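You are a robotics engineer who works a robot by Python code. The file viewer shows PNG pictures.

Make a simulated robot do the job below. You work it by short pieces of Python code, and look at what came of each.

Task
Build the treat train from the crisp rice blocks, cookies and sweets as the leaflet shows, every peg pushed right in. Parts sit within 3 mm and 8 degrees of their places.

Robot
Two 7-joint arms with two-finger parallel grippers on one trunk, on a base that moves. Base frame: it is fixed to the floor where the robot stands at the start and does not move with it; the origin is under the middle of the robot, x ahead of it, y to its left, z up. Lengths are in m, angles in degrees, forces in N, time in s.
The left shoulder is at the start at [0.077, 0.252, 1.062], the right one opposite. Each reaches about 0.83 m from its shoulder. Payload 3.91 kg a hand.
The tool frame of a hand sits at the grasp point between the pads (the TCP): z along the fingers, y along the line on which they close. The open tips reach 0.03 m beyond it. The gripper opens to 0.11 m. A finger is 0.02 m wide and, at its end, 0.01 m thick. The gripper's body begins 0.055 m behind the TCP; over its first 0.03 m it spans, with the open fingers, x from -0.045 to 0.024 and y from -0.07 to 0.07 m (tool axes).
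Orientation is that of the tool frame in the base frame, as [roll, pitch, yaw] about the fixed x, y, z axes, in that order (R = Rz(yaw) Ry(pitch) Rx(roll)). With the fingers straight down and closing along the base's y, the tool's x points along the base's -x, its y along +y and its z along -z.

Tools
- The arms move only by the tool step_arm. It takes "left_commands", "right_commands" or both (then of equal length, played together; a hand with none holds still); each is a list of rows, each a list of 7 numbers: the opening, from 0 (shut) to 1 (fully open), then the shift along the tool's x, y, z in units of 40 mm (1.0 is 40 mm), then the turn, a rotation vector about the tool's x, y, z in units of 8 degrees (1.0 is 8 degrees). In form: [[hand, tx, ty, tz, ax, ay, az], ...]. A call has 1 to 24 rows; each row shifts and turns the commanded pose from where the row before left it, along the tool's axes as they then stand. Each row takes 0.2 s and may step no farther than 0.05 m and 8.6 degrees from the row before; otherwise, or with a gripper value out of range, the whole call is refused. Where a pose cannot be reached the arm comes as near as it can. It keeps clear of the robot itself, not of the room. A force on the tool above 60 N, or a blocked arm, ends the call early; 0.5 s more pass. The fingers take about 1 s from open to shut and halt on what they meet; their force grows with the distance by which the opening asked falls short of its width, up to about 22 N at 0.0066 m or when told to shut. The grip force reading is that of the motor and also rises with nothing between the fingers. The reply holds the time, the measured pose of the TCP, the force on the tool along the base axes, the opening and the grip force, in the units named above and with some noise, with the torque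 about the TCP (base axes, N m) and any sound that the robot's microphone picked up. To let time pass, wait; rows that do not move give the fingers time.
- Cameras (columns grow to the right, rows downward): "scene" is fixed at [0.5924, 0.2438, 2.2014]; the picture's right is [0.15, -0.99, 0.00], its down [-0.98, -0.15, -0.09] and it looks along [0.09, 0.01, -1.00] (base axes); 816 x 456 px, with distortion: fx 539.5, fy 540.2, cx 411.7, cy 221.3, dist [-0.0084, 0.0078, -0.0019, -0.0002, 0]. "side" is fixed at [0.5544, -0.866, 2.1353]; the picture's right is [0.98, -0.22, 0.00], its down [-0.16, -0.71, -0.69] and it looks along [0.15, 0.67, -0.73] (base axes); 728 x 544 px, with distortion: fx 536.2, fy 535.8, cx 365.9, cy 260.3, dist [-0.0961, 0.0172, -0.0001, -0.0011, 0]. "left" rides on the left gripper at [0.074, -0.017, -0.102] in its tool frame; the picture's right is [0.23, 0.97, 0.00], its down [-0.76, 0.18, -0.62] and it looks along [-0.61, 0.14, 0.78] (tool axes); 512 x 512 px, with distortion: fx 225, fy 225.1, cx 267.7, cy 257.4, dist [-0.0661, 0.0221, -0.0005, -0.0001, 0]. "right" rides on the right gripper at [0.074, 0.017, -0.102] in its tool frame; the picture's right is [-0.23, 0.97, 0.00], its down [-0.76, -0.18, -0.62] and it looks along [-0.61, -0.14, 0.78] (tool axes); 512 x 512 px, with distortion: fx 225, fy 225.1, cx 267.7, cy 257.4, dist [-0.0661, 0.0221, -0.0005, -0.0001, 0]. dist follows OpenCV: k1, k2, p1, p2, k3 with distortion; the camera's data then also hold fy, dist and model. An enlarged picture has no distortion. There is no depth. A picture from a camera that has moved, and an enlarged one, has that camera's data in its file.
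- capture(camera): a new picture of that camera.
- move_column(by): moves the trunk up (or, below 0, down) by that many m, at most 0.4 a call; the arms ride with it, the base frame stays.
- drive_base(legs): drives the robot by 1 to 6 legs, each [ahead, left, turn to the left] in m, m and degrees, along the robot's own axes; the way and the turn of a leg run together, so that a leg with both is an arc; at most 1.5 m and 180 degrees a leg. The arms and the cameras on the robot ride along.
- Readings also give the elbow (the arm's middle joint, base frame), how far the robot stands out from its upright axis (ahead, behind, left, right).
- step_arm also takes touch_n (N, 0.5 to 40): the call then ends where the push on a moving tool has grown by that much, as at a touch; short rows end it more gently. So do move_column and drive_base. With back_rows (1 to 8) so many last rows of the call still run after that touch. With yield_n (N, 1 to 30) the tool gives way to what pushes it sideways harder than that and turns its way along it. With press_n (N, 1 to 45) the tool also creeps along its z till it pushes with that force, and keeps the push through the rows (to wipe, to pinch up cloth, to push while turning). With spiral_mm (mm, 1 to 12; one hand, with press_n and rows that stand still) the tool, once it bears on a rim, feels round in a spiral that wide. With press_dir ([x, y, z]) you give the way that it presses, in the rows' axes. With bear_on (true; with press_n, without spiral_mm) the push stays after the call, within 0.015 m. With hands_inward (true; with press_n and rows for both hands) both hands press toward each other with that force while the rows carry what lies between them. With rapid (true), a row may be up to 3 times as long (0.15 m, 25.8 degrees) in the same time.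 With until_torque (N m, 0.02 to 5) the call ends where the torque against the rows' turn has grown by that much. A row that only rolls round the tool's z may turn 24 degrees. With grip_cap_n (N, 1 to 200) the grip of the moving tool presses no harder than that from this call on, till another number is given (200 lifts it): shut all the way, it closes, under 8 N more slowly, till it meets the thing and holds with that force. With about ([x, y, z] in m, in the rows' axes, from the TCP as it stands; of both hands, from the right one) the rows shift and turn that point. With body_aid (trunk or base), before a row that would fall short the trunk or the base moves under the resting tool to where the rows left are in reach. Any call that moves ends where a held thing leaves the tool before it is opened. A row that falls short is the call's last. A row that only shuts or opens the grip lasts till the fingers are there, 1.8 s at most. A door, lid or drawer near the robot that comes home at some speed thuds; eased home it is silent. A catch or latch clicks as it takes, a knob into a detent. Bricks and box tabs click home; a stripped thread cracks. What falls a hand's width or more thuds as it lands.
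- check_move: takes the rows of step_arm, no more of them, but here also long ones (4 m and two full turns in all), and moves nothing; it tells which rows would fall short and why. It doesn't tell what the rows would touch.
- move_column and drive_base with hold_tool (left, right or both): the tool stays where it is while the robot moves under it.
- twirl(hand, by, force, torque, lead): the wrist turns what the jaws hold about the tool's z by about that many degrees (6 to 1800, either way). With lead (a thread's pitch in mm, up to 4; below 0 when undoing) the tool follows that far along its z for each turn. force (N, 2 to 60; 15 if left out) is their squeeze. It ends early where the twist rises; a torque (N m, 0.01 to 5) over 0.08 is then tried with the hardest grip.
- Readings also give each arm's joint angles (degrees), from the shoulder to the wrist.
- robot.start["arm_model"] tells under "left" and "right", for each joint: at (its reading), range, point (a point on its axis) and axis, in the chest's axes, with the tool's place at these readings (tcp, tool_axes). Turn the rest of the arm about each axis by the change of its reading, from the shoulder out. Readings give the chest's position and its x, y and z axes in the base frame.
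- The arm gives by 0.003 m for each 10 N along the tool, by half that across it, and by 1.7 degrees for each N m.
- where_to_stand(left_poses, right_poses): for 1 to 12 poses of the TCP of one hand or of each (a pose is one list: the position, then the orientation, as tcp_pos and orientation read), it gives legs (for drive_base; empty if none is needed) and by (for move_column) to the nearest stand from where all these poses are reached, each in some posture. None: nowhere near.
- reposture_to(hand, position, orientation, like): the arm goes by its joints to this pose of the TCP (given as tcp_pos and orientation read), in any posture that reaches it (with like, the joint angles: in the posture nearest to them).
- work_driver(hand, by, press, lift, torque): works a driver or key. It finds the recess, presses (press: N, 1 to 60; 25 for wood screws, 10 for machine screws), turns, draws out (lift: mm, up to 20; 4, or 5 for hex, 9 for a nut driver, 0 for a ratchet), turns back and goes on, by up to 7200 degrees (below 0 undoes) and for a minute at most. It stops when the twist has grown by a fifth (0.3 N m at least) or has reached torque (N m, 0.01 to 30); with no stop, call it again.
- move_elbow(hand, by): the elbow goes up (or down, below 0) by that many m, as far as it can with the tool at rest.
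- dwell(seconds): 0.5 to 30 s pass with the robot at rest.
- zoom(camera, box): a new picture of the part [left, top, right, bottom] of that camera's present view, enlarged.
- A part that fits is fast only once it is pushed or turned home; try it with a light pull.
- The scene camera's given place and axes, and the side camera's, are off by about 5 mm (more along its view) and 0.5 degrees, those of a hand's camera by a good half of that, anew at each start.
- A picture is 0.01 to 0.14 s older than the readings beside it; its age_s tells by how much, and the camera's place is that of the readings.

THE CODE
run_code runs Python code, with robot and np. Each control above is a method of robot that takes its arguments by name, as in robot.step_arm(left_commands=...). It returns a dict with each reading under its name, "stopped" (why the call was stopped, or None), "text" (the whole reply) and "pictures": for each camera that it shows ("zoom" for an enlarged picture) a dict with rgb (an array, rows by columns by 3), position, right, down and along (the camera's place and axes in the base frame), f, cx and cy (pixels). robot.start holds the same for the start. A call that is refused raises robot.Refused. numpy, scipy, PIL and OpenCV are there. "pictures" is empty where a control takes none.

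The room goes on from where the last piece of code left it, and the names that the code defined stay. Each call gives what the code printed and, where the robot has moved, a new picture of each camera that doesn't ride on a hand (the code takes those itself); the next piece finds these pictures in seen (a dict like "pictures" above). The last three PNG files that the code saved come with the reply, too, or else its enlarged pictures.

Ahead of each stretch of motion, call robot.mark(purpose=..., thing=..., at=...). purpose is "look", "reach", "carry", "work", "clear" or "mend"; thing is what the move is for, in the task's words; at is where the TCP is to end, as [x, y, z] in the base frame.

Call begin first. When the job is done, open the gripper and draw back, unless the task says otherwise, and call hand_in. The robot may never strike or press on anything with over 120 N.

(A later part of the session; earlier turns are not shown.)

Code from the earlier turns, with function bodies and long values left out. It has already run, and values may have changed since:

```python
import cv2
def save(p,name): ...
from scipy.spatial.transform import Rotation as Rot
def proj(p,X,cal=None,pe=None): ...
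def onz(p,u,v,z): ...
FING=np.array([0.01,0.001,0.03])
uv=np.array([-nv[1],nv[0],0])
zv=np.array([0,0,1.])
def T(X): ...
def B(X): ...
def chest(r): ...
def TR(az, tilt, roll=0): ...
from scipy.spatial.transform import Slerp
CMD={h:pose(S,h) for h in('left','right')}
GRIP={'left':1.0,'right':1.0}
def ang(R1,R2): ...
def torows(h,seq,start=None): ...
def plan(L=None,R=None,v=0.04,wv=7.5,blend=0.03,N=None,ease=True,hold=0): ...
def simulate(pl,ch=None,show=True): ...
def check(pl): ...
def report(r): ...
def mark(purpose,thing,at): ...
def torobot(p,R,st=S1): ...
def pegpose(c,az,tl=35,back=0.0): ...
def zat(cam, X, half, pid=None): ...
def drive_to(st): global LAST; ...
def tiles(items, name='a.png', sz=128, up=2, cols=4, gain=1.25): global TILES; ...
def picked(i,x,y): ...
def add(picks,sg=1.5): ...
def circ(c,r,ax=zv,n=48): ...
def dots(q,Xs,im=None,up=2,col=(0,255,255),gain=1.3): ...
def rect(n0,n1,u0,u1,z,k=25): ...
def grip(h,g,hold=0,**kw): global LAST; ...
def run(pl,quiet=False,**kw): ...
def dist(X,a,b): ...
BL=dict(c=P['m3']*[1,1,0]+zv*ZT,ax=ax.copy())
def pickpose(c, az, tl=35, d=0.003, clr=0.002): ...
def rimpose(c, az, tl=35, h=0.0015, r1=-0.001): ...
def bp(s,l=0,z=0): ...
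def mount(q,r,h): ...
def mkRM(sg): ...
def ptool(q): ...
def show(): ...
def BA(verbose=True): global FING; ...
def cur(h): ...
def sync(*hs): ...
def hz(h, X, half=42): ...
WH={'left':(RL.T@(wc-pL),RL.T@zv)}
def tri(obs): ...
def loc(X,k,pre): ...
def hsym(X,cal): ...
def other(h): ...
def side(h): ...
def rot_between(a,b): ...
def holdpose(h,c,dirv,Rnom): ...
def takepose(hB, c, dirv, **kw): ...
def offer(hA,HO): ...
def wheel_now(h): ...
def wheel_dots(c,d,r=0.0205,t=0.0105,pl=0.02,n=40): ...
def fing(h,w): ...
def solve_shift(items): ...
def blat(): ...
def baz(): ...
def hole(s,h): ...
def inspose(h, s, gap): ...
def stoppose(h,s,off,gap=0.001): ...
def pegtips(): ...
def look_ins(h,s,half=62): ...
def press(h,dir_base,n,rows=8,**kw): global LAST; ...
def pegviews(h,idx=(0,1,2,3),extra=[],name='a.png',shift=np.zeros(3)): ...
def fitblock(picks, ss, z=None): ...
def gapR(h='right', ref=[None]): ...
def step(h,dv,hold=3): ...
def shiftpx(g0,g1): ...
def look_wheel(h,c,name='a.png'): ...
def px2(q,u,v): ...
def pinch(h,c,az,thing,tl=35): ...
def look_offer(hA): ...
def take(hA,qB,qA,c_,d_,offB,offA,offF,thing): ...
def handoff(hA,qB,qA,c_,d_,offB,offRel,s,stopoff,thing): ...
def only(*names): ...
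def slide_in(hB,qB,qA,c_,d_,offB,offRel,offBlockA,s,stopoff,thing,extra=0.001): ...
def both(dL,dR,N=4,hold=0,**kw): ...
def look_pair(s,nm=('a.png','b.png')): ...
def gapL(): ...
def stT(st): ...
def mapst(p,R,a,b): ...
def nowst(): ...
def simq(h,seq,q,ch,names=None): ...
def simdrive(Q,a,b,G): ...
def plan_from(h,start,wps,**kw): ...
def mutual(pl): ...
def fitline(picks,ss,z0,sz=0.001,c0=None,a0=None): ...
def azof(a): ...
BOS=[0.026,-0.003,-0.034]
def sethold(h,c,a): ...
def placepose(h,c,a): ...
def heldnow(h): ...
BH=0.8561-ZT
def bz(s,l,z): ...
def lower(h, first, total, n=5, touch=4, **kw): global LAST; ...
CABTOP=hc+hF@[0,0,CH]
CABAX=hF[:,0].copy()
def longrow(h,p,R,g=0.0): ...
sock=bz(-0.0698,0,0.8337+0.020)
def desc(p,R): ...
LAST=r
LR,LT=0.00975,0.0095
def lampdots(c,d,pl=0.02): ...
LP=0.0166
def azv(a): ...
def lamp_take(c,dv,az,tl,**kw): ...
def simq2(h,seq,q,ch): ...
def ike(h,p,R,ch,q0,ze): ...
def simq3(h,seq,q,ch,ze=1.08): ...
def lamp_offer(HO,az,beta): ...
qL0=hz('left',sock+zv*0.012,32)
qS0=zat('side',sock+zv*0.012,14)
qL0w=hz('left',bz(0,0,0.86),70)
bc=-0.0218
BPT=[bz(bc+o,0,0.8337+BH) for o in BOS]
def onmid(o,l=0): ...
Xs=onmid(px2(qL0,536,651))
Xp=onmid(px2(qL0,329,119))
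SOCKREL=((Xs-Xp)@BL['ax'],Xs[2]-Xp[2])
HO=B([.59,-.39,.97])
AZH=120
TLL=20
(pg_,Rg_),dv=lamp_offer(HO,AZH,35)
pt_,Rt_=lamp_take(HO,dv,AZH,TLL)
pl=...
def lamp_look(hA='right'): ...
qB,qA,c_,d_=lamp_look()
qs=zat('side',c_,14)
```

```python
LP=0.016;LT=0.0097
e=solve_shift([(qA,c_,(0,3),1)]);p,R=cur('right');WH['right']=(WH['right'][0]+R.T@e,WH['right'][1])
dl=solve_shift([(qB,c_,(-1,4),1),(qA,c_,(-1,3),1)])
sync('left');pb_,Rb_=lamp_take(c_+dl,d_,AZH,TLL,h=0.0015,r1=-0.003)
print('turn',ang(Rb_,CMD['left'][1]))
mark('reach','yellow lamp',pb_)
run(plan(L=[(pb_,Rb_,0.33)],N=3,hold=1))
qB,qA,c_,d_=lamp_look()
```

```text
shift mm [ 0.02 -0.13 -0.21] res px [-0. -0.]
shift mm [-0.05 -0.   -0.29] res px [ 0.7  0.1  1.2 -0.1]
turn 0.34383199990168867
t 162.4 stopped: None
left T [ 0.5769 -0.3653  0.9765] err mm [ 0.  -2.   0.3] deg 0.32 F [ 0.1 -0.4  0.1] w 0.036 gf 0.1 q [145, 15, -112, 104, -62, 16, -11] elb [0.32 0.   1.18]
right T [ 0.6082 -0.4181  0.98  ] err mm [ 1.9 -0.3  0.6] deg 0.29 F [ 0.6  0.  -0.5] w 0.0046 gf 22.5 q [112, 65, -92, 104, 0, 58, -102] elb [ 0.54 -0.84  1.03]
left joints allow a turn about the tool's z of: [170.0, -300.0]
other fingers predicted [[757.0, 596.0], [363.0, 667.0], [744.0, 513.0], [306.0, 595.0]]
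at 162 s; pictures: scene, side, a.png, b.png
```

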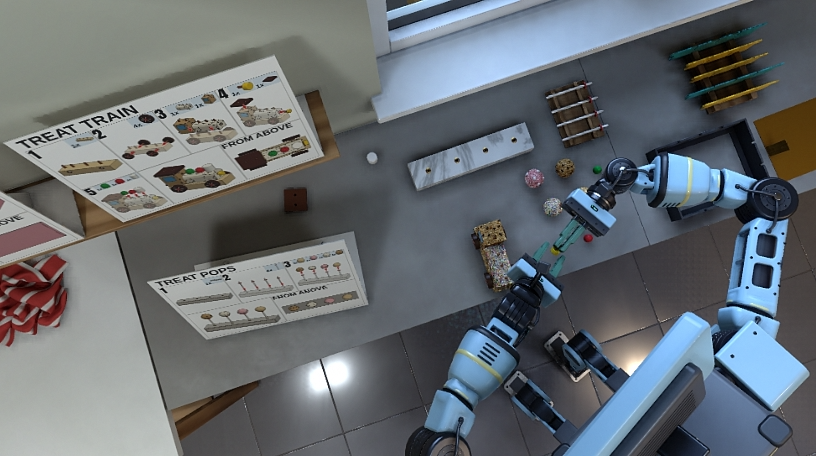

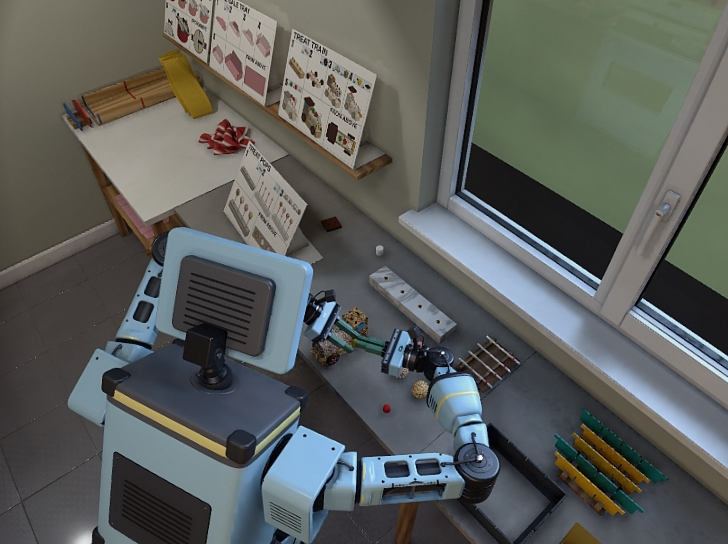

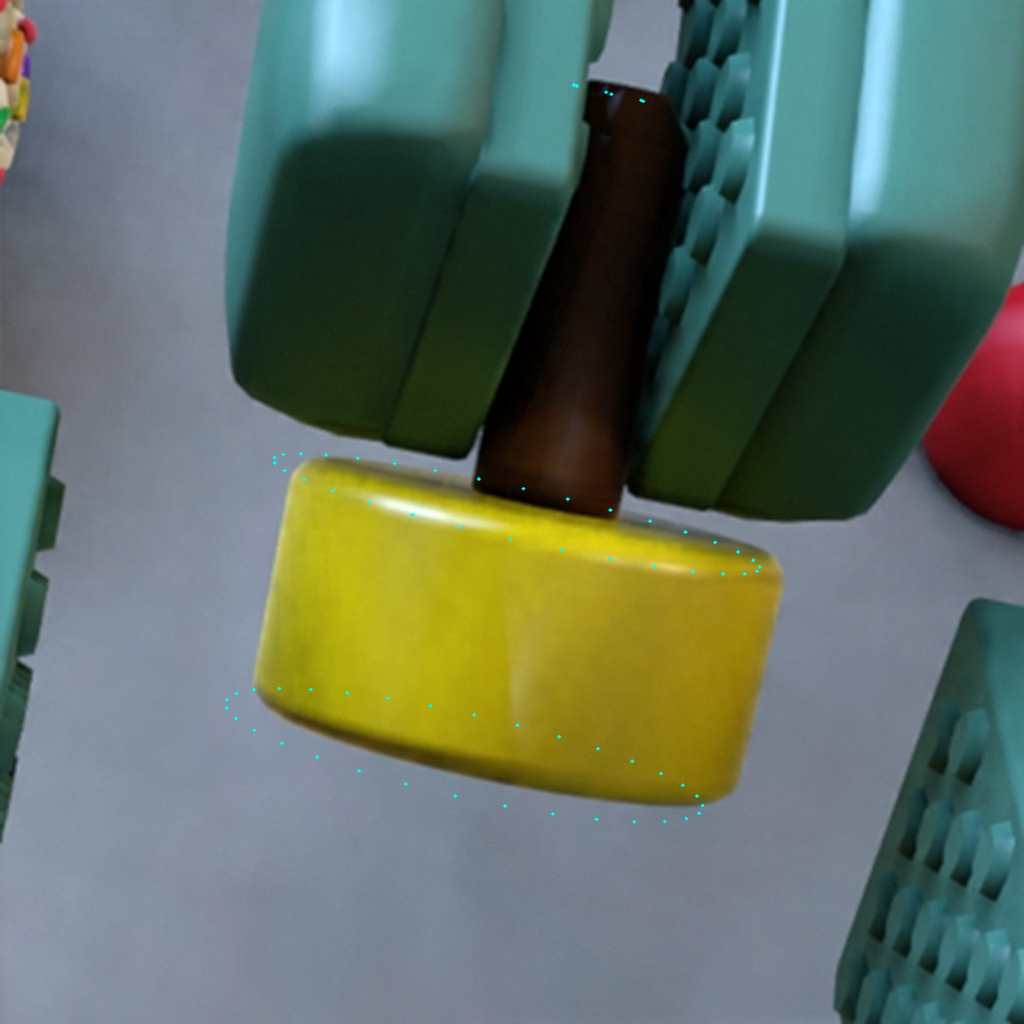

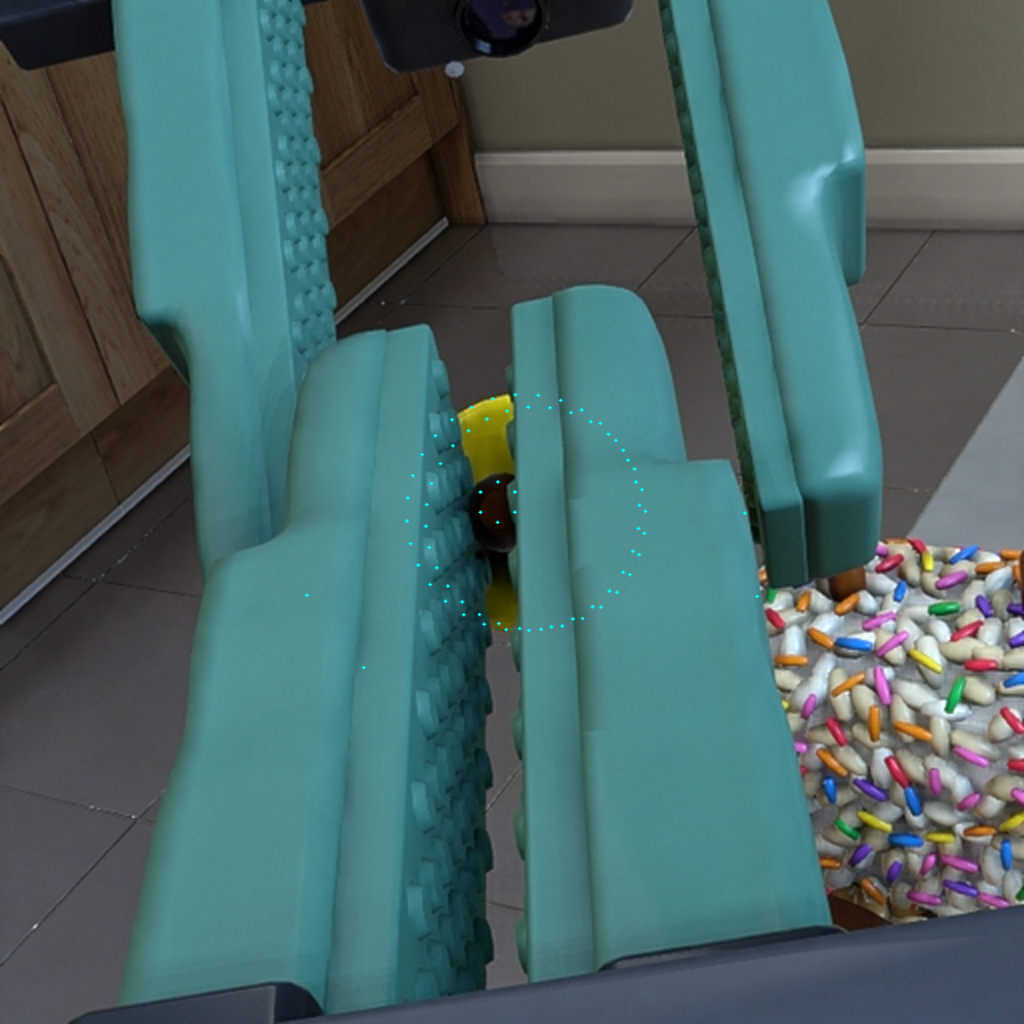

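```python
print(FING)
dl=solve_shift([(qB,c_,(25,-3),1),(qA,c_,(-10,8),1)])
pb2,Rb2=lamp_take(c_+dl,d_,AZH,TLL,h=0.0015,r1=-0.003)
p,R=cur('left');corr=pb2-p;print('corr',np.round(T(corr)*1e3,2),'tool',np.round(R.T@corr*1e3,2),'along peg',corr@d_)
print(np.round(proj(qB,fing('left',LAST['left_gripper_width']))*2+.5).tolist())
```

```text
[0.00971826 0.00063984 0.02997936]
shift mm [-0.6  -0.92 -0.26] res px [-0.4 -0.  -0.8  0. ]
corr [-0.98  0.78 -0.88] tool [-1.39  0.46 -0.45] along peg -0.0014624370510160475
[[-7.0, 816.0], [831.0, 980.0], [65.0, 404.0], [968.0, 596.0]]
at 162 s; pictures: none, as the robot has not moved
```

```python
mark('reach','yellow lamp',pb2)
p0,R0=CMD['left']
r=run(plan(L=[(p0+corr,R0,0.27)],N=1),quiet=True)
r=grip('left',0.0)
qB,qA,c_,d_=lamp_look()
```

```text
t 163.7 stopped: None
left T [ 0.5755 -0.3647  0.9756] err mm [-0.4 -2.1  0.2] deg 0.22 F [0. 0. 0.] w 0.0187 gf 21.8 q [145, 15, -112, 105, -62, 16, -10] elb [0.31 0.   1.18]
right T [ 0.6081 -0.4182  0.9799] err mm [ 1.9 -0.4  0.5] deg 0.40 F [ 0.3 -0.3  1.1] w 0.0046 gf 22.0 q [112, 65, -92, 104, 0, 58, -102] elb [ 0.54 -0.84  1.03]
left joints allow a turn about the tool's z of: [170.0, -300.0]
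other fingers predicted [[664.0, 618.0], [457.0, 657.0], [640.0, 541.0], [410.0, 585.0]]
at 164 s; pictures: scene, side, a.png, b.png
```

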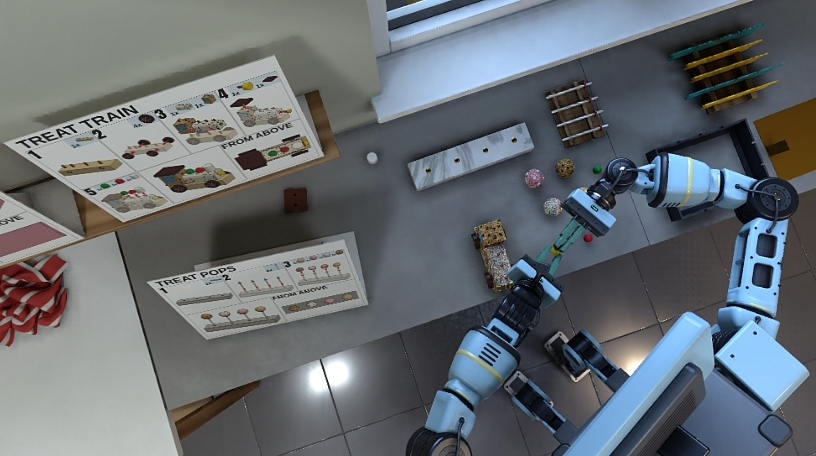

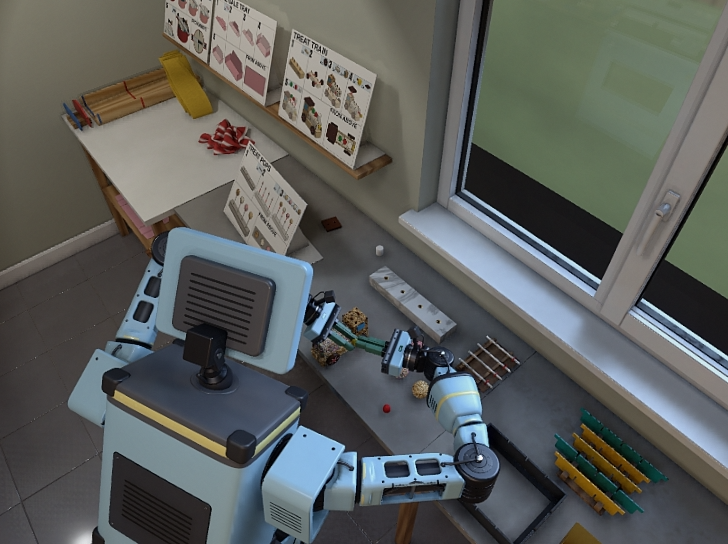

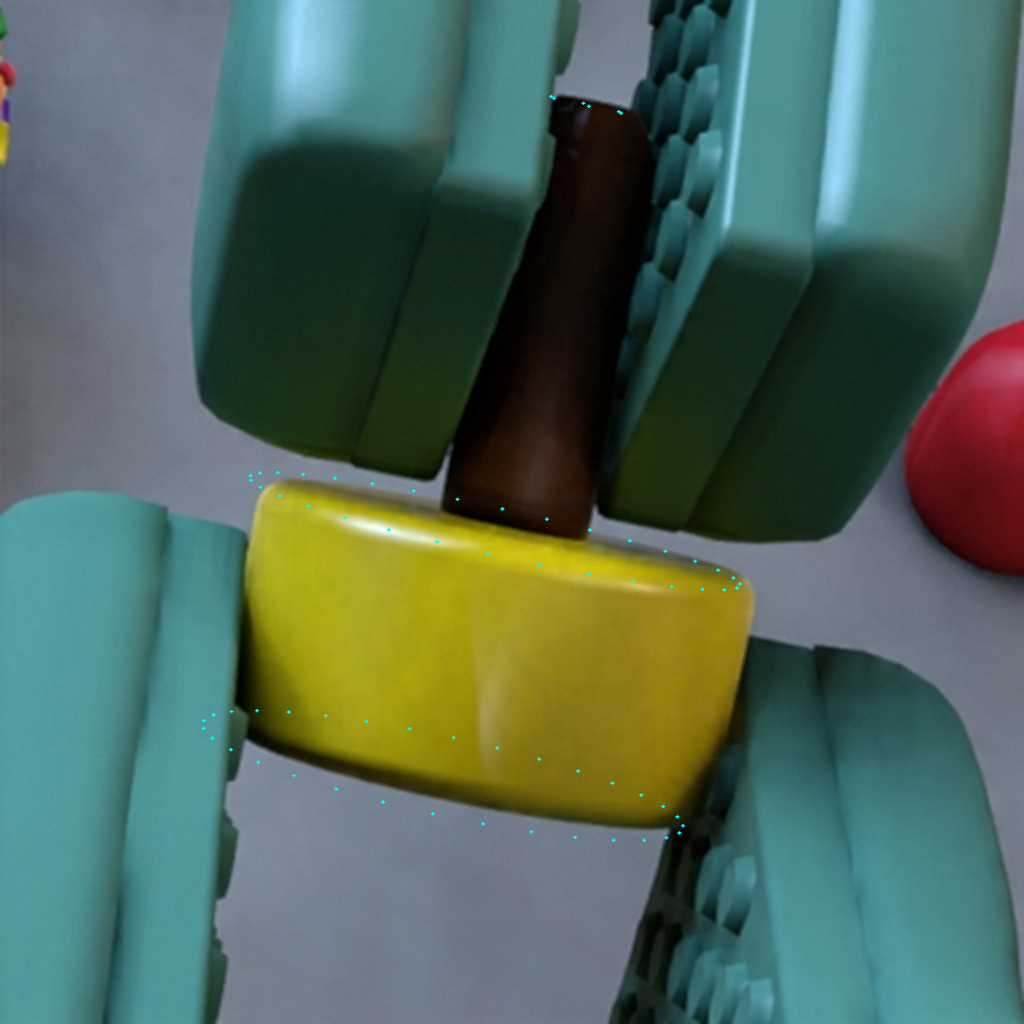

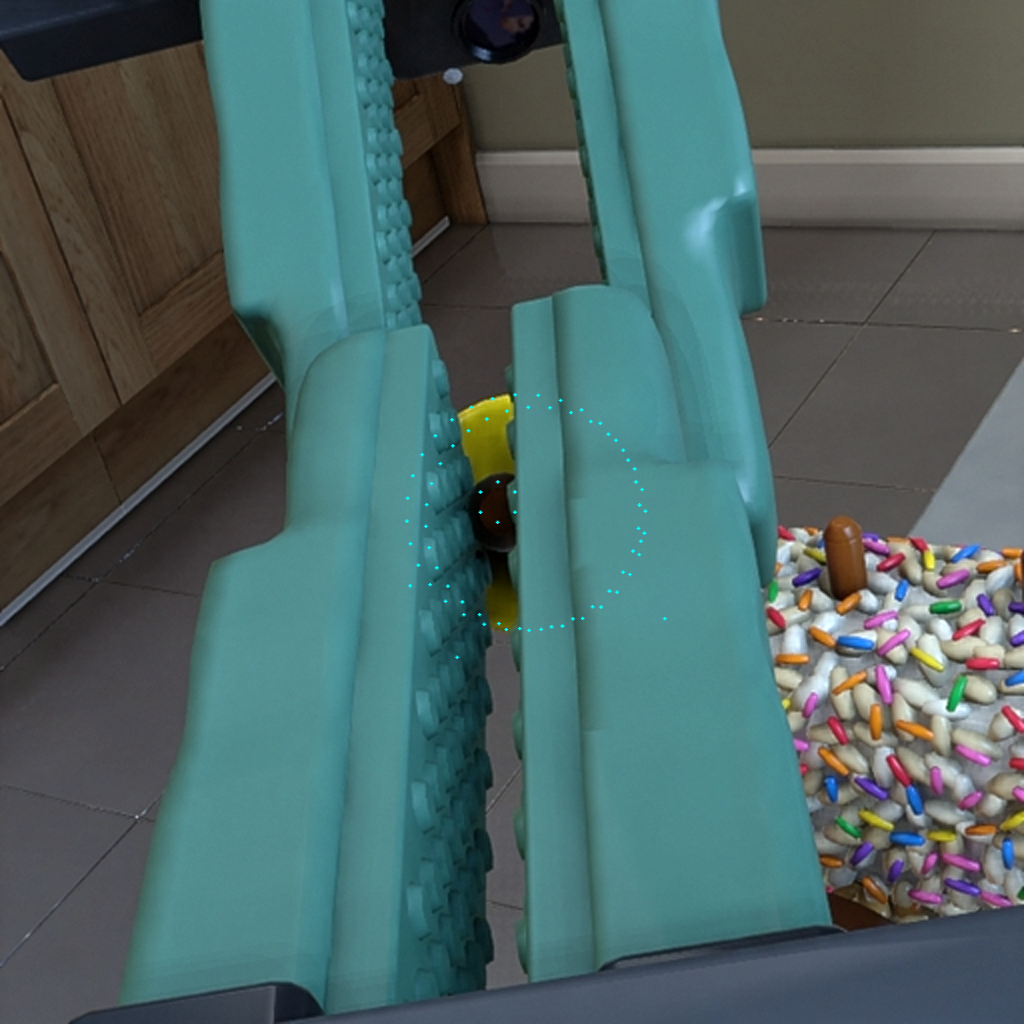

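```python
dl=solve_shift([(qB,c_,(12,4),1),(qA,c_,(-5,8),1)])
p,R=cur('left');WH['left']=(R.T@(c_+dl-p),R.T@d_);print(WH['left'])
ax=BL['ax']
sock=bz(-0.0218+BOS[2],0,0.8895)+ax*SOCKREL[0]+zv*SOCKREL[1];print(T(sock))
def lamppose(gap): return holdpose('left',sock-ax*(LP+gap),ax,TR(baz(),TLL))
Rs_=TR(baz()+90,15);tip=(CABTOP*[1,1,0]+zv*0.846)+ax*(0.026+0.003+0.015)+blat()*0.008;ps_=tip-Rs_[:,2]*0.03
print(T(ps_))
sync();p0,R0=CMD['right'];p1,R1=CMD['left'];pi_,Ri_=lamppose(0.006)
GRIP['right']=0.15
pl=plan(R=[(p0-R0[:,2]*0.025+zv*0.005,R0,0.15),(ps_+ax*0.012-uv*0.03+zv*0.085,TR(97,35),0.05),(ps_+ax*0.006+zv*0.03,Rs_,0),(ps_,Rs_,0)],
        L=[(p1-d_*0.012,R1,0),(pi_-ax*0.015+zv*0.06,Ri_,0),(pi_-ax*0.006+zv*0.015,Ri_,0),(pi_,Ri_,0)],v=0.035,blend=0.02,hold=2)
GRIP['right']=0.0
for h in pl: simq3(h,pl[h],np.radians(LAST[h+'_joint angles']),chest(LAST),1.1)
mutual(pl);check(pl)
```

```text
shift mm [-0.36 -0.48 -0.52] res px [-0.1 -0.  -0.1 -0. ]
(array([ 0.01307644, -0.00029468,  0.0274994 ]), array([ 0.93946047, -0.00543881,  0.34261412]))
[ 0.54897846 -0.27472712  0.85526116]
[ 0.72006877 -0.27848242  0.87497777]
  left 17 err 0.0001 step [3, 1, 5, 3, 8, 6, 11] min q6 16.0 margin [25, 38, 35, 24, 57, 30, 95] end [129, 17, -98, 117, -107, 76, 77] elb [0.33 0.01 1.1 ] {'train': (0.013, 'hand0', 14), 'boiler': (0.027, 'hand0', 16)}
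  right 17 err 0.0001 step [10, 5, 12, 4, 12, 5, 12] min q6 49.0 margin [30, 47, 21, 40, 87, 44, 59] end [130, 24, -104, 74, -75, 67, -17] elb [ 0.6  -0.61  1.1 ] {'train': (0.002, 'hand0', 16), 'boiler': (0.035, 'hand8', 16), 'cab': (0.001, 'hand4', 16)}
  between arms (0.034, 'hand1', 'hand0', 0)
every row is in reach
at 164 s; pictures: scene, side
```

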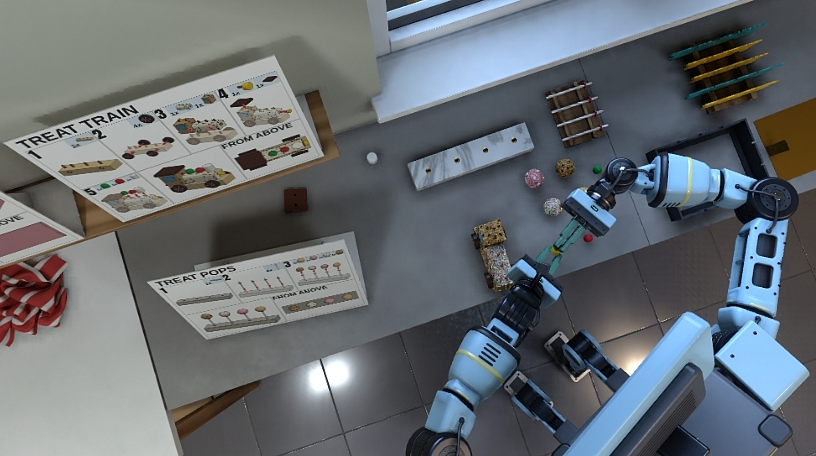

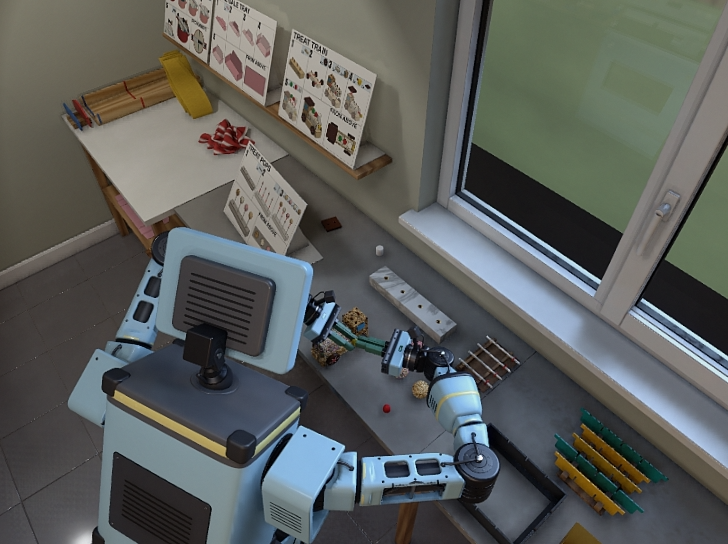

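```python
mark('clear','yellow lamp',CMD['right'][0])
r=grip('right',0.15)
sync();p0,R0=CMD['right'];p1,R1=CMD['left']
ps1=ps_+ax*0.003
pl=plan(R=[(p0-R0[:,2]*0.025+zv*0.005,R0,0.15),(ps1+ax*0.012-uv*0.03+zv*0.085,TR(97,35),0.05),(ps1+ax*0.006+zv*0.03,Rs_,0),(ps1,Rs_,0)],
        L=[(p1-d_*0.012,R1,0),(pi_-ax*0.015+zv*0.06,Ri_,0),(pi_-ax*0.006+zv*0.015,Ri_,0),(pi_,Ri_,0)],v=0.035,blend=0.02,hold=2)
if r['left_gripper_width']>0.017:
    mark('carry','yellow lamp',pi_)
    r=run(pl)
    c_,d_=wheel_now('left');print(np.round(T(c_+d_*LP-sock)*1e3,1),np.round(T(d_),3))
    fp=sock-ax*SOCKREL[0]-zv*SOCKREL[1]
    qi=hz('left',sock-ax*0.005+zv*0.005,62);save(dots(qi,np.vstack([lampdots(c_,d_,LP),circ(sock,0.0035,ax,12),[fp]]),gain=1.3),'a.png')
    qs=zat('side',sock,14);save(dots(qs,np.vstack([lampdots(c_,d_,LP),circ(sock,0.0035,ax,12),[fp]]),up=1,gain=1.6),'b.png')
    qr=hz('right',tip,80);save(qr['rgb'],'c.png')
```

```text
t 164.3 stopped: None
left T [ 0.5754 -0.3647  0.9755] err mm [-0.7 -0.7  0.3] deg 0.15 F [-0.2  0.1  0. ] w 0.0187 gf 22.4 q [145, 15, -112, 105, -62, 16, -10] elb [ 0.31 -0.    1.18]
right T [ 0.6082 -0.4182  0.9799] err mm [ 0.2 -1.2  0.1] deg 0.26 F [-0.1  0.  -0.2] w 0.0169 gf 0.0 q [112, 65, -92, 104, 0, 58, -102] elb [ 0.54 -0.84  1.03]
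right joints allow a turn about the tool's z of: [300.0, -120.0]
t 168.0 stopped: None
left T [ 0.5045 -0.2752  0.8768] err mm [-0.7 -1.   0.2] deg 0.42 F [ 0.4  0.1 -0.3] w 0.0187 gf 21.8 q [150, 10, -118, 117, -96, 54, 82] elb [ 0.32 -0.03  1.21]
right T [ 0.7201 -0.2789  0.8736] err mm [-3.  -0.4 -1.4] deg 0.42 F [-0.1  0.9  0.1] w 0.0 gf 17.6 q [142, 19, -126, 74, -56, 55, -24] elb [ 0.59 -0.59  1.15]
left joints allow a turn about the tool's z of: [250.0, -90.0]|right joints allow a turn about the tool's z of: [210.0, -150.0]
[-7.2 -0.4  0. ] [ 1.    -0.014 -0.001]
at 168 s; pictures: scene, side, a.png, b.png, c.png
```

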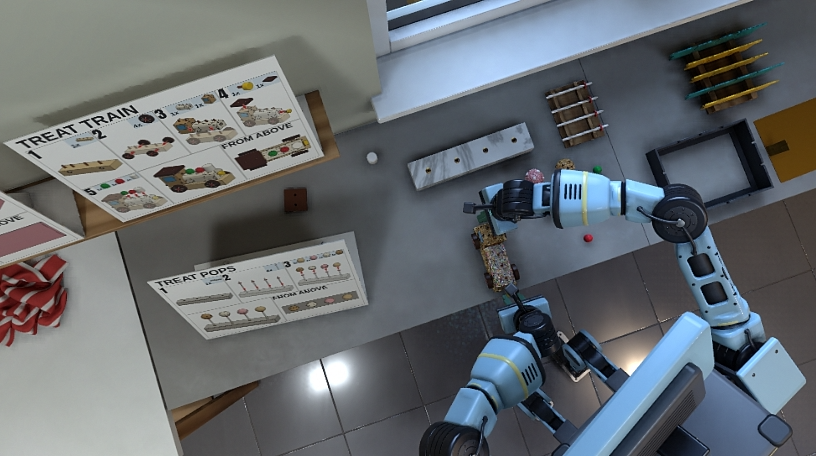

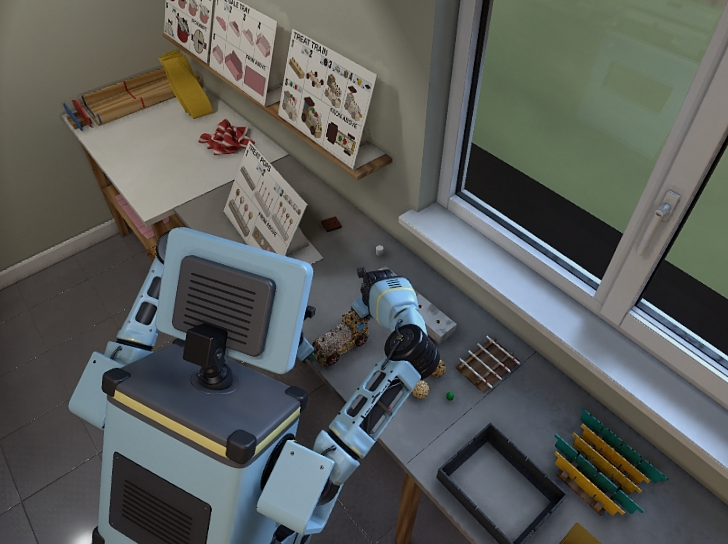

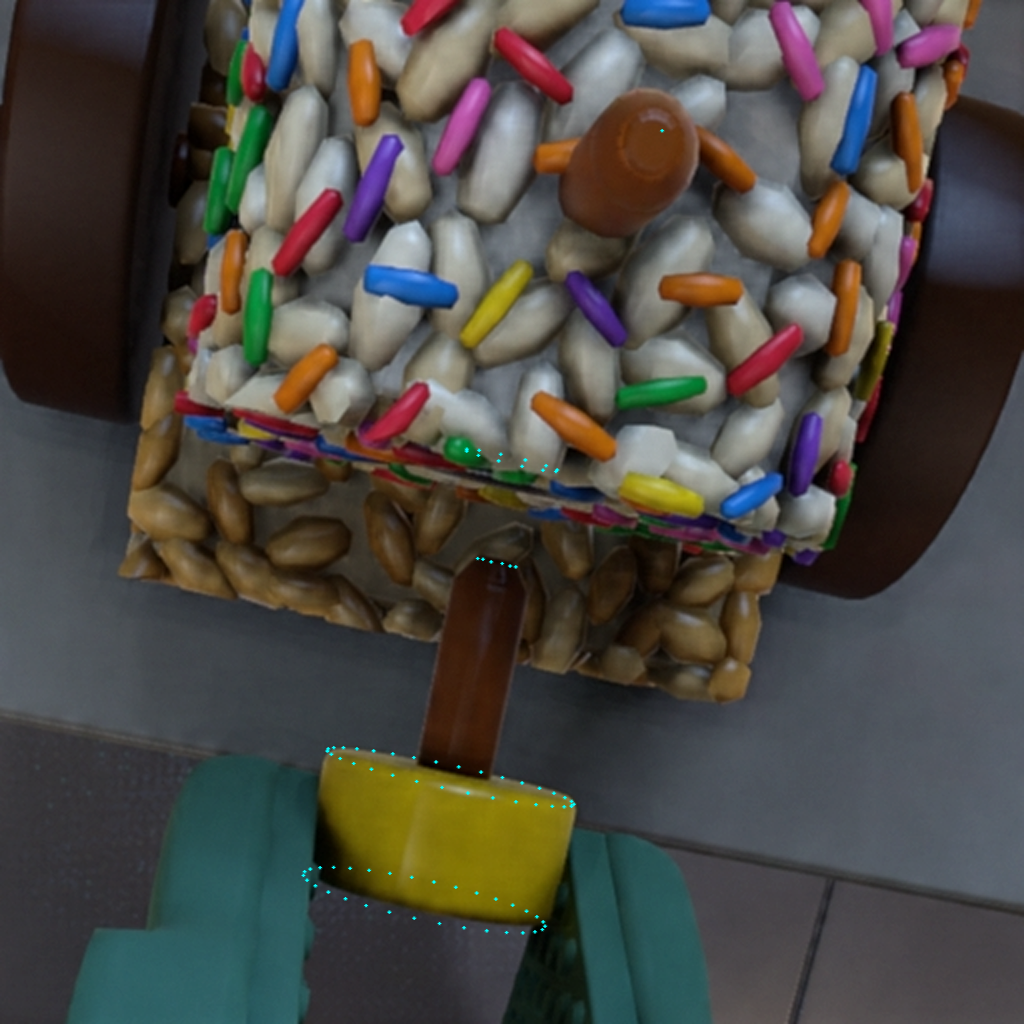

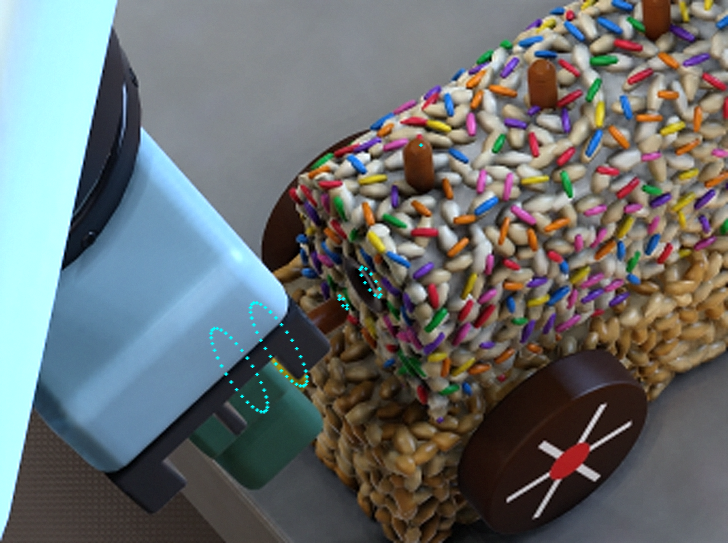

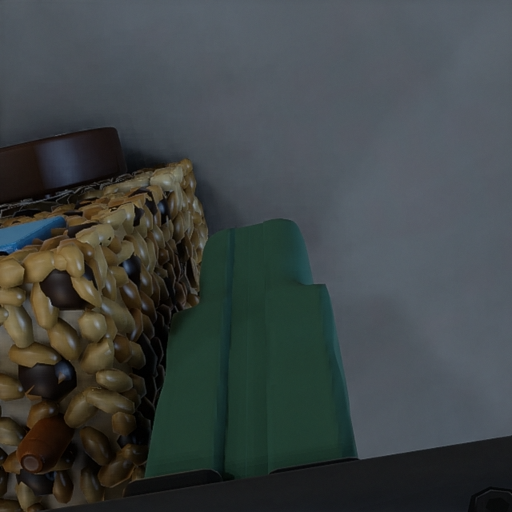

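```python
fp_seen=onz(*px2(qi,651,141),fp[2]);dS=fp_seen-fp;print('socket shift',np.round(T(dS)*1e3,2))
sock_s=sock+dS
tipL=c_+d_*LP;off=sock_s-tipL;print('to socket (s,l,z)',np.round([off@ax*1e3,off@blat()*1e3,off[2]*1e3],2))
Xc=onz(qr,32,465,CABTOP[2]);p,R=cur('right');print('cab rear peg',T(Xc),'finger face beyond the peg',((p-Xc)@ax-0.015)*1e3)
qs2=zat('side',sock,9);im=dots(qs2,np.vstack([circ(c_+d_*LP,0.0015,d_,8),circ(c_+d_*0.012,0.003,d_,12),circ(sock_s,0.0035,ax,12),circ(sock_s,0.007,ax,16),[fp_seen]]),up=1,gain=2.0)
save(np.hstack([im,np.clip(qs2['rgb']*2.0,0,255).astype(np.uint8)]),'a.png')
```

```text
socket shift [-0.61  0.44  0.  ]
to socket (s,l,z) [ 6.53  0.94 -0.01]
cab rear peg [ 0.68842899 -0.27844878  0.90637833] finger face beyond the peg 16.795478297345436
at 168 s; pictures: a.png
```

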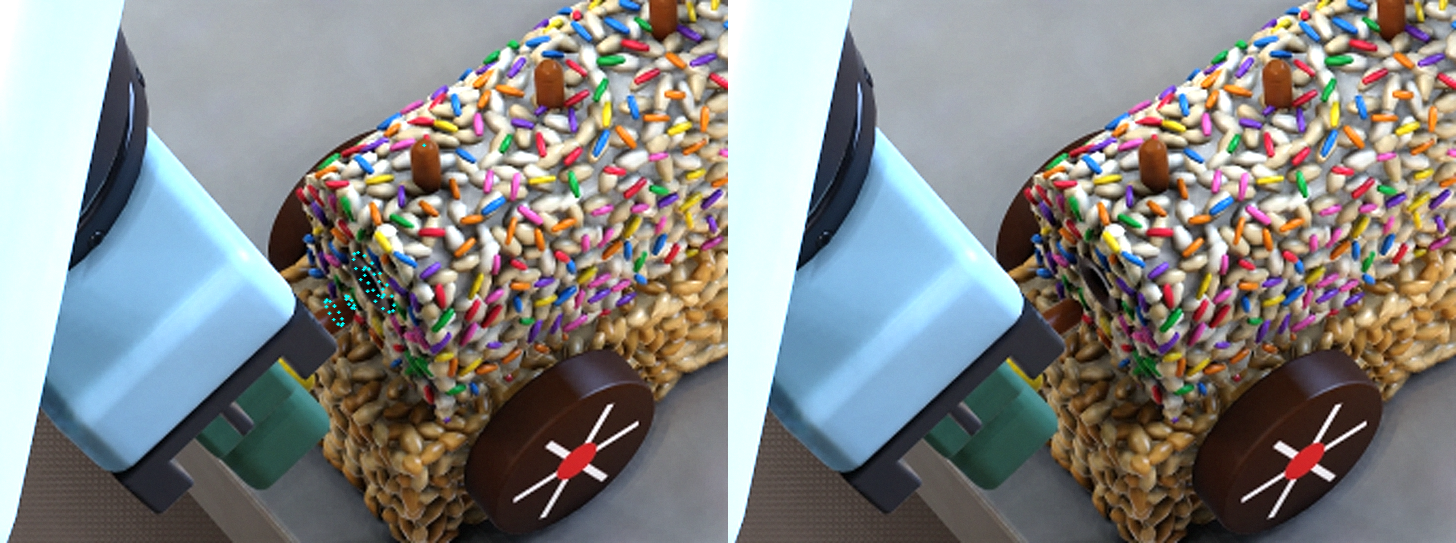

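```python
def rel(h,ds):
    p,R=cur(h);return [[GRIP[h]]+[float(x) for x in R.T@d/0.04]+[0,0,0] for d in ds]
z3=np.zeros(3)
mark('work','yellow lamp',CMD['left'][0]+ax*0.021)
r=robot.step_arm(left_commands=rel('left',[blat()*0.0009+ax*0.003]+[ax*0.0033]*6),right_commands=rel('right',[-ax*0.0026]+[z3]*6),touch_n=4);LAST=r;sync();report(r)
c_,d_=wheel_now('left');print('tip in by',np.round(T(c_+d_*LP-sock_s)*1e3,1))
qi2=hz('left',sock+zv*0.005,50);save(dots(qi2,np.vstack([lampdots(c_,d_,LP),circ(sock_s,0.0035,ax,12),[fp_seen]]),gain=1.3),'a.png')
qr=hz('right',tip,80);save(qr['rgb'],'c.png')
```

```text
t 169.7 stopped: stopped in row 6 (left hand): the force on the tool changed by as much as was asked; the commanded pose now lies on the row's line, as far along as the tool got
left T [ 0.5152 -0.2748  0.8764] err mm [-0.3 -0.5 -0.9] deg 0.12 F [-0.1 -0.5  0. ] w 0.0187 gf 21.6 q [150, 10, -118, 114, -95, 54, 80] elb [ 0.33 -0.03  1.2 ]
right T [ 0.718  -0.2795  0.8722] err mm [-0.5  0.3 -0.4] deg 0.12 F [-0.1 -0.7  0.4] w 0.0 gf 17.7 q [142, 19, -126, 74, -56, 55, -24] elb [ 0.59 -0.59  1.15]
left joints allow a turn about the tool's z of: [250.0, -90.0]|right joints allow a turn about the tool's z of: [210.0, -150.0]|stopped in row 6 (left hand): the force on the tool changed by as much as was asked; the commanded pose now lies on the row's line, as far along as the tool got
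tip in by [ 4.9 -0.5  0.7]
at 170 s; pictures: scene, side, a.png, c.png
```

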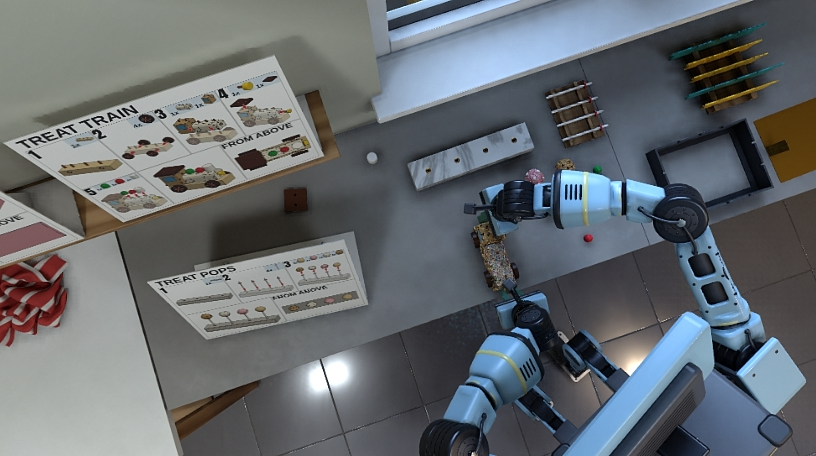

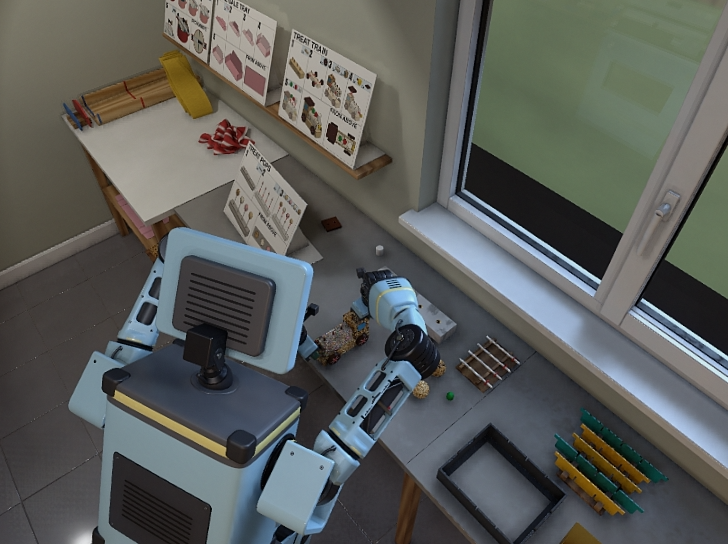

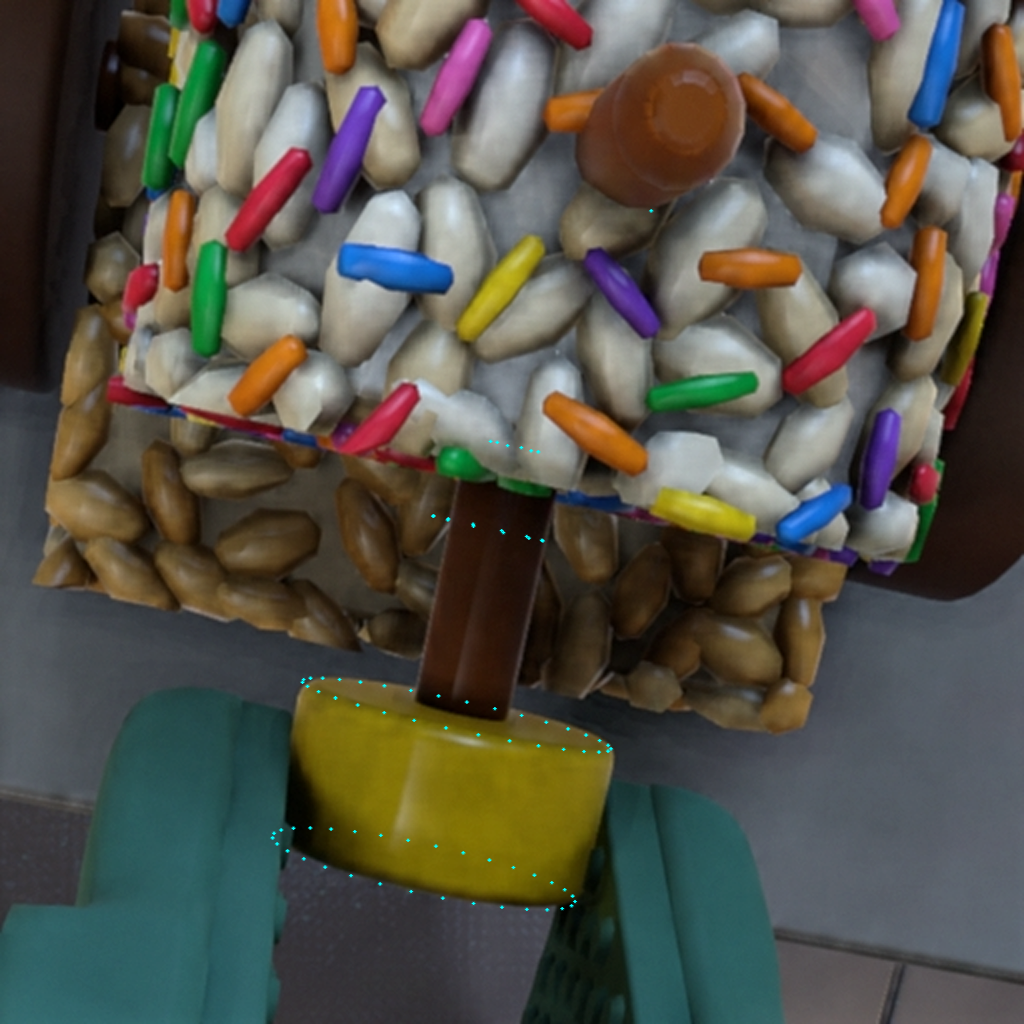

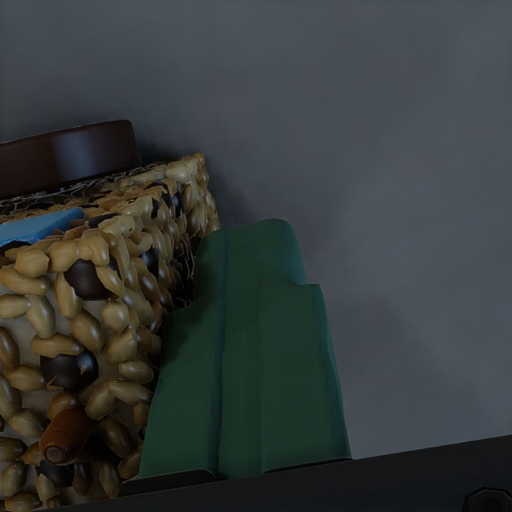

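```python
qw=hz('left',bz(-0.02,0,0.88),110)
fp2=onz(*px2(qi2,695,107),fp[2]);print('train front moved',np.round(T(fp2-fp_seen)*1e3,2))
save(dots(qw,[fp2,fp2+ax*0.031,fp2+ax*0.060,fp2+ax*(0.0558+0.0572-0.013)+zv*0.0165]),'b.png')
sock2=sock_s+fp2-fp_seen
print('tip rel',np.round(T(c_+d_*LP-sock2)*1e3,2))
qs3=zat('side',sock2,14)
def crop(q,X,hw,up,gain=2.0,pts=None):
    c=proj(q,X);M=np.array([[1/up,0,c[0]-hw],[0,1/up,c[1]-hw]]);n=int(2*hw*up)
    im=cv2.warpAffine(q['rgb'],M,(n,n),flags=cv2.INTER_CUBIC|cv2.WARP_INVERSE_MAP);im=(255*np.clip(im/255*gain,0,1)**0.8).astype(np.uint8)
    if pts is not None:
        for u in proj(q,np.array(pts)).reshape(-1,2):
            v=(u-c+hw)*up;cv2.circle(im,(int(round(v[0]*16)),int(round(v[1]*16))),20,(0,255,255),-1,cv2.LINE_AA,4)
    return im
pts=np.vstack([circ(c_+d_*LP,0.0015,d_,8),circ(c_+d_*0.008,0.003,d_,12),circ(c_,LR,d_,24),circ(sock2,0.007,ax,16),[fp2]])
X=sock2+zv*0.008-ax*0.004
save(np.hstack([crop(qs3,X,90,4,2.0,pts),crop(qs3,X,90,4,2.0)]),'a.png')
```

```text
train front moved [ 4.42 -0.97  0.  ]
tip rel [0.46 0.45 0.71]
at 170 s; pictures: b.png, a.png
```

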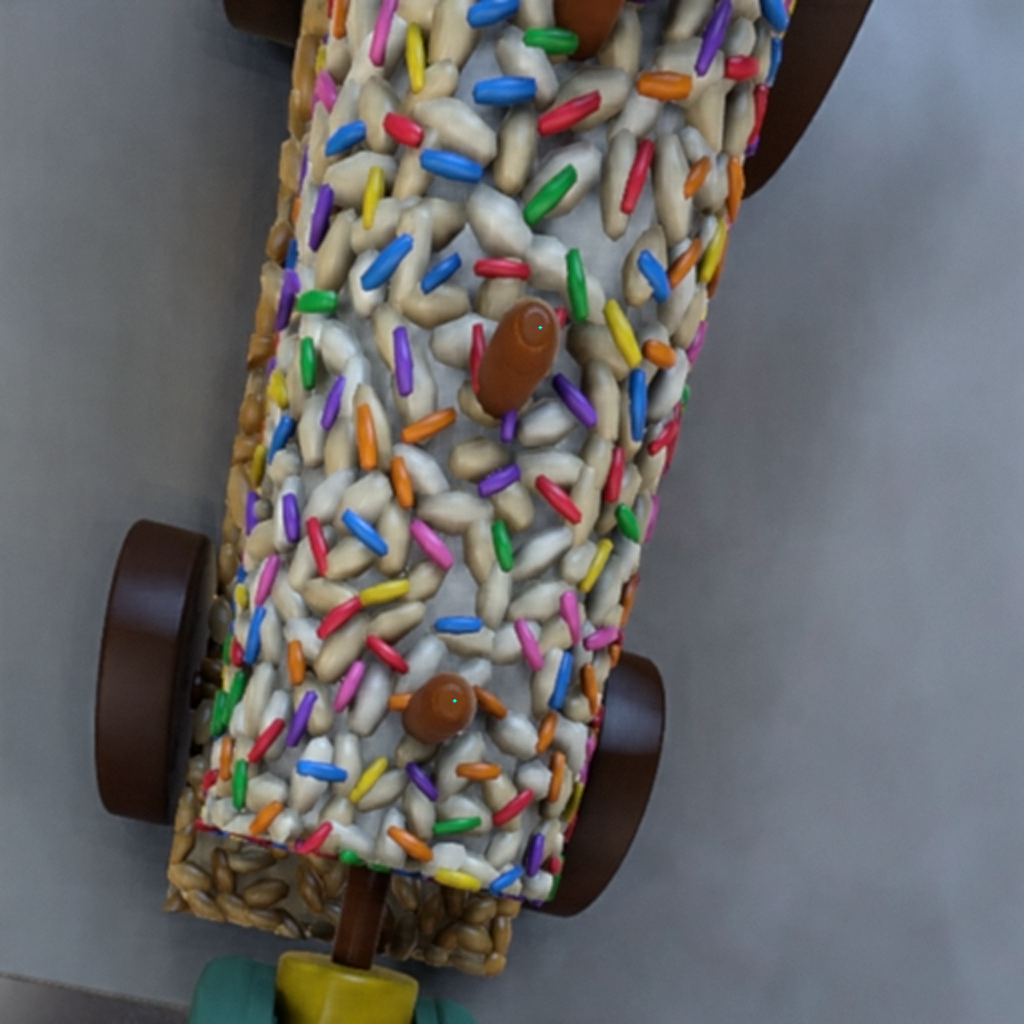

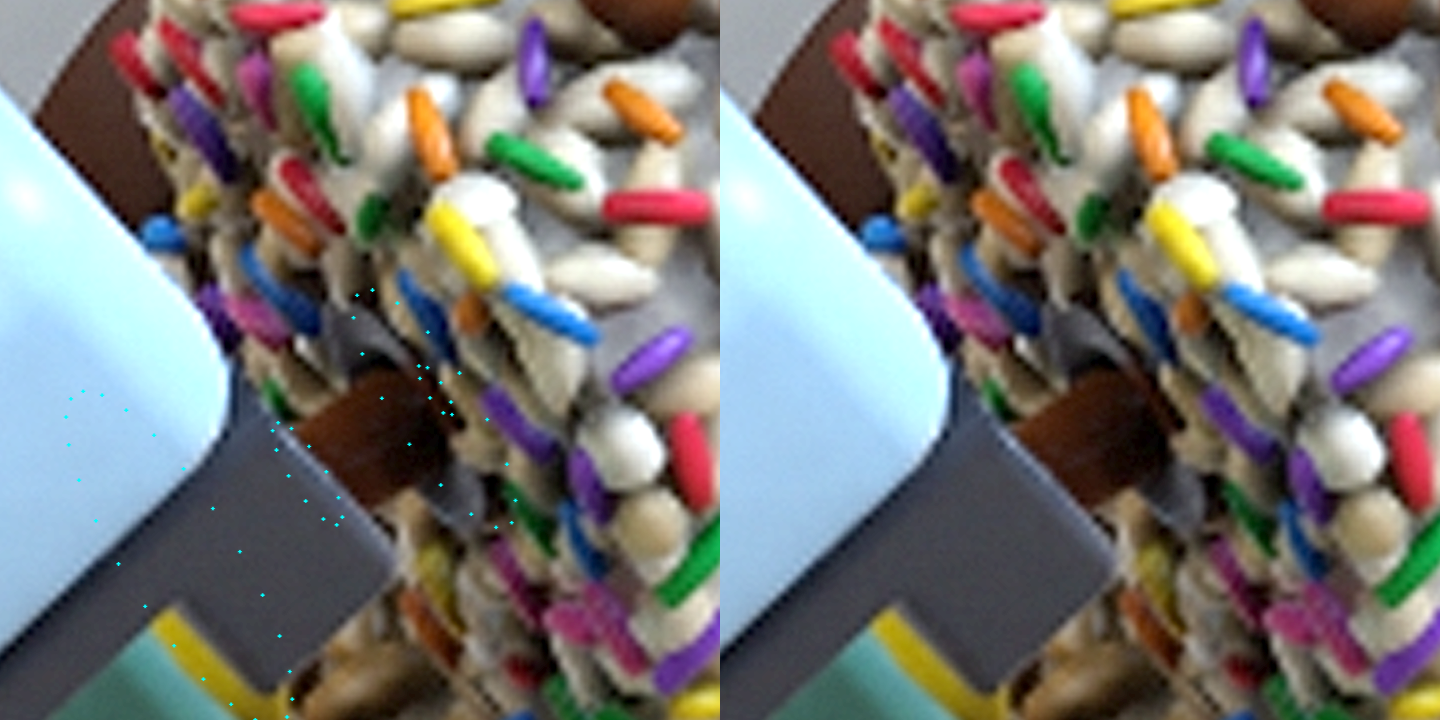

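```python
mark('work','yellow lamp',CMD['left'][0]+ax*0.013)
r=press('left',ax,8,rows=8)
c_,d_=wheel_now('left');print('tip in by',np.round(T(c_+d_*LP-sock2)*1e3,1))
qi3=hz('left',sock2+zv*0.005,50);save(dots(qi3,np.vstack([lampdots(c_,d_,LP),circ(sock2,0.0035,ax,12),[fp2]]),gain=1.3),'a.png')
```

```text
t 171.6 stopped: None
left T [ 0.5268 -0.2745  0.878 ] err mm [-0.4 -0.2  0.3] deg 0.06 F [-1.4 -1.1  2.9] w 0.0187 gf 21.8 q [149, 9, -118, 112, -94, 54, 78] elb [ 0.33 -0.03  1.2 ]
right T [ 0.7179 -0.2796  0.8724] err mm [-0.6  0.2 -0.2] deg 0.14 F [ 0.8  0.7 -0.1] w 0.0 gf 17.0 q [142, 19, -126, 74, -56, 55, -24] elb [ 0.59 -0.59  1.15]
left joints allow a turn about the tool's z of: [250.0, -90.0]
moved mm [11.6  0.   0.4]
tip in by [12.1  0.5  1.2]
at 172 s; pictures: scene, side, a.png
```

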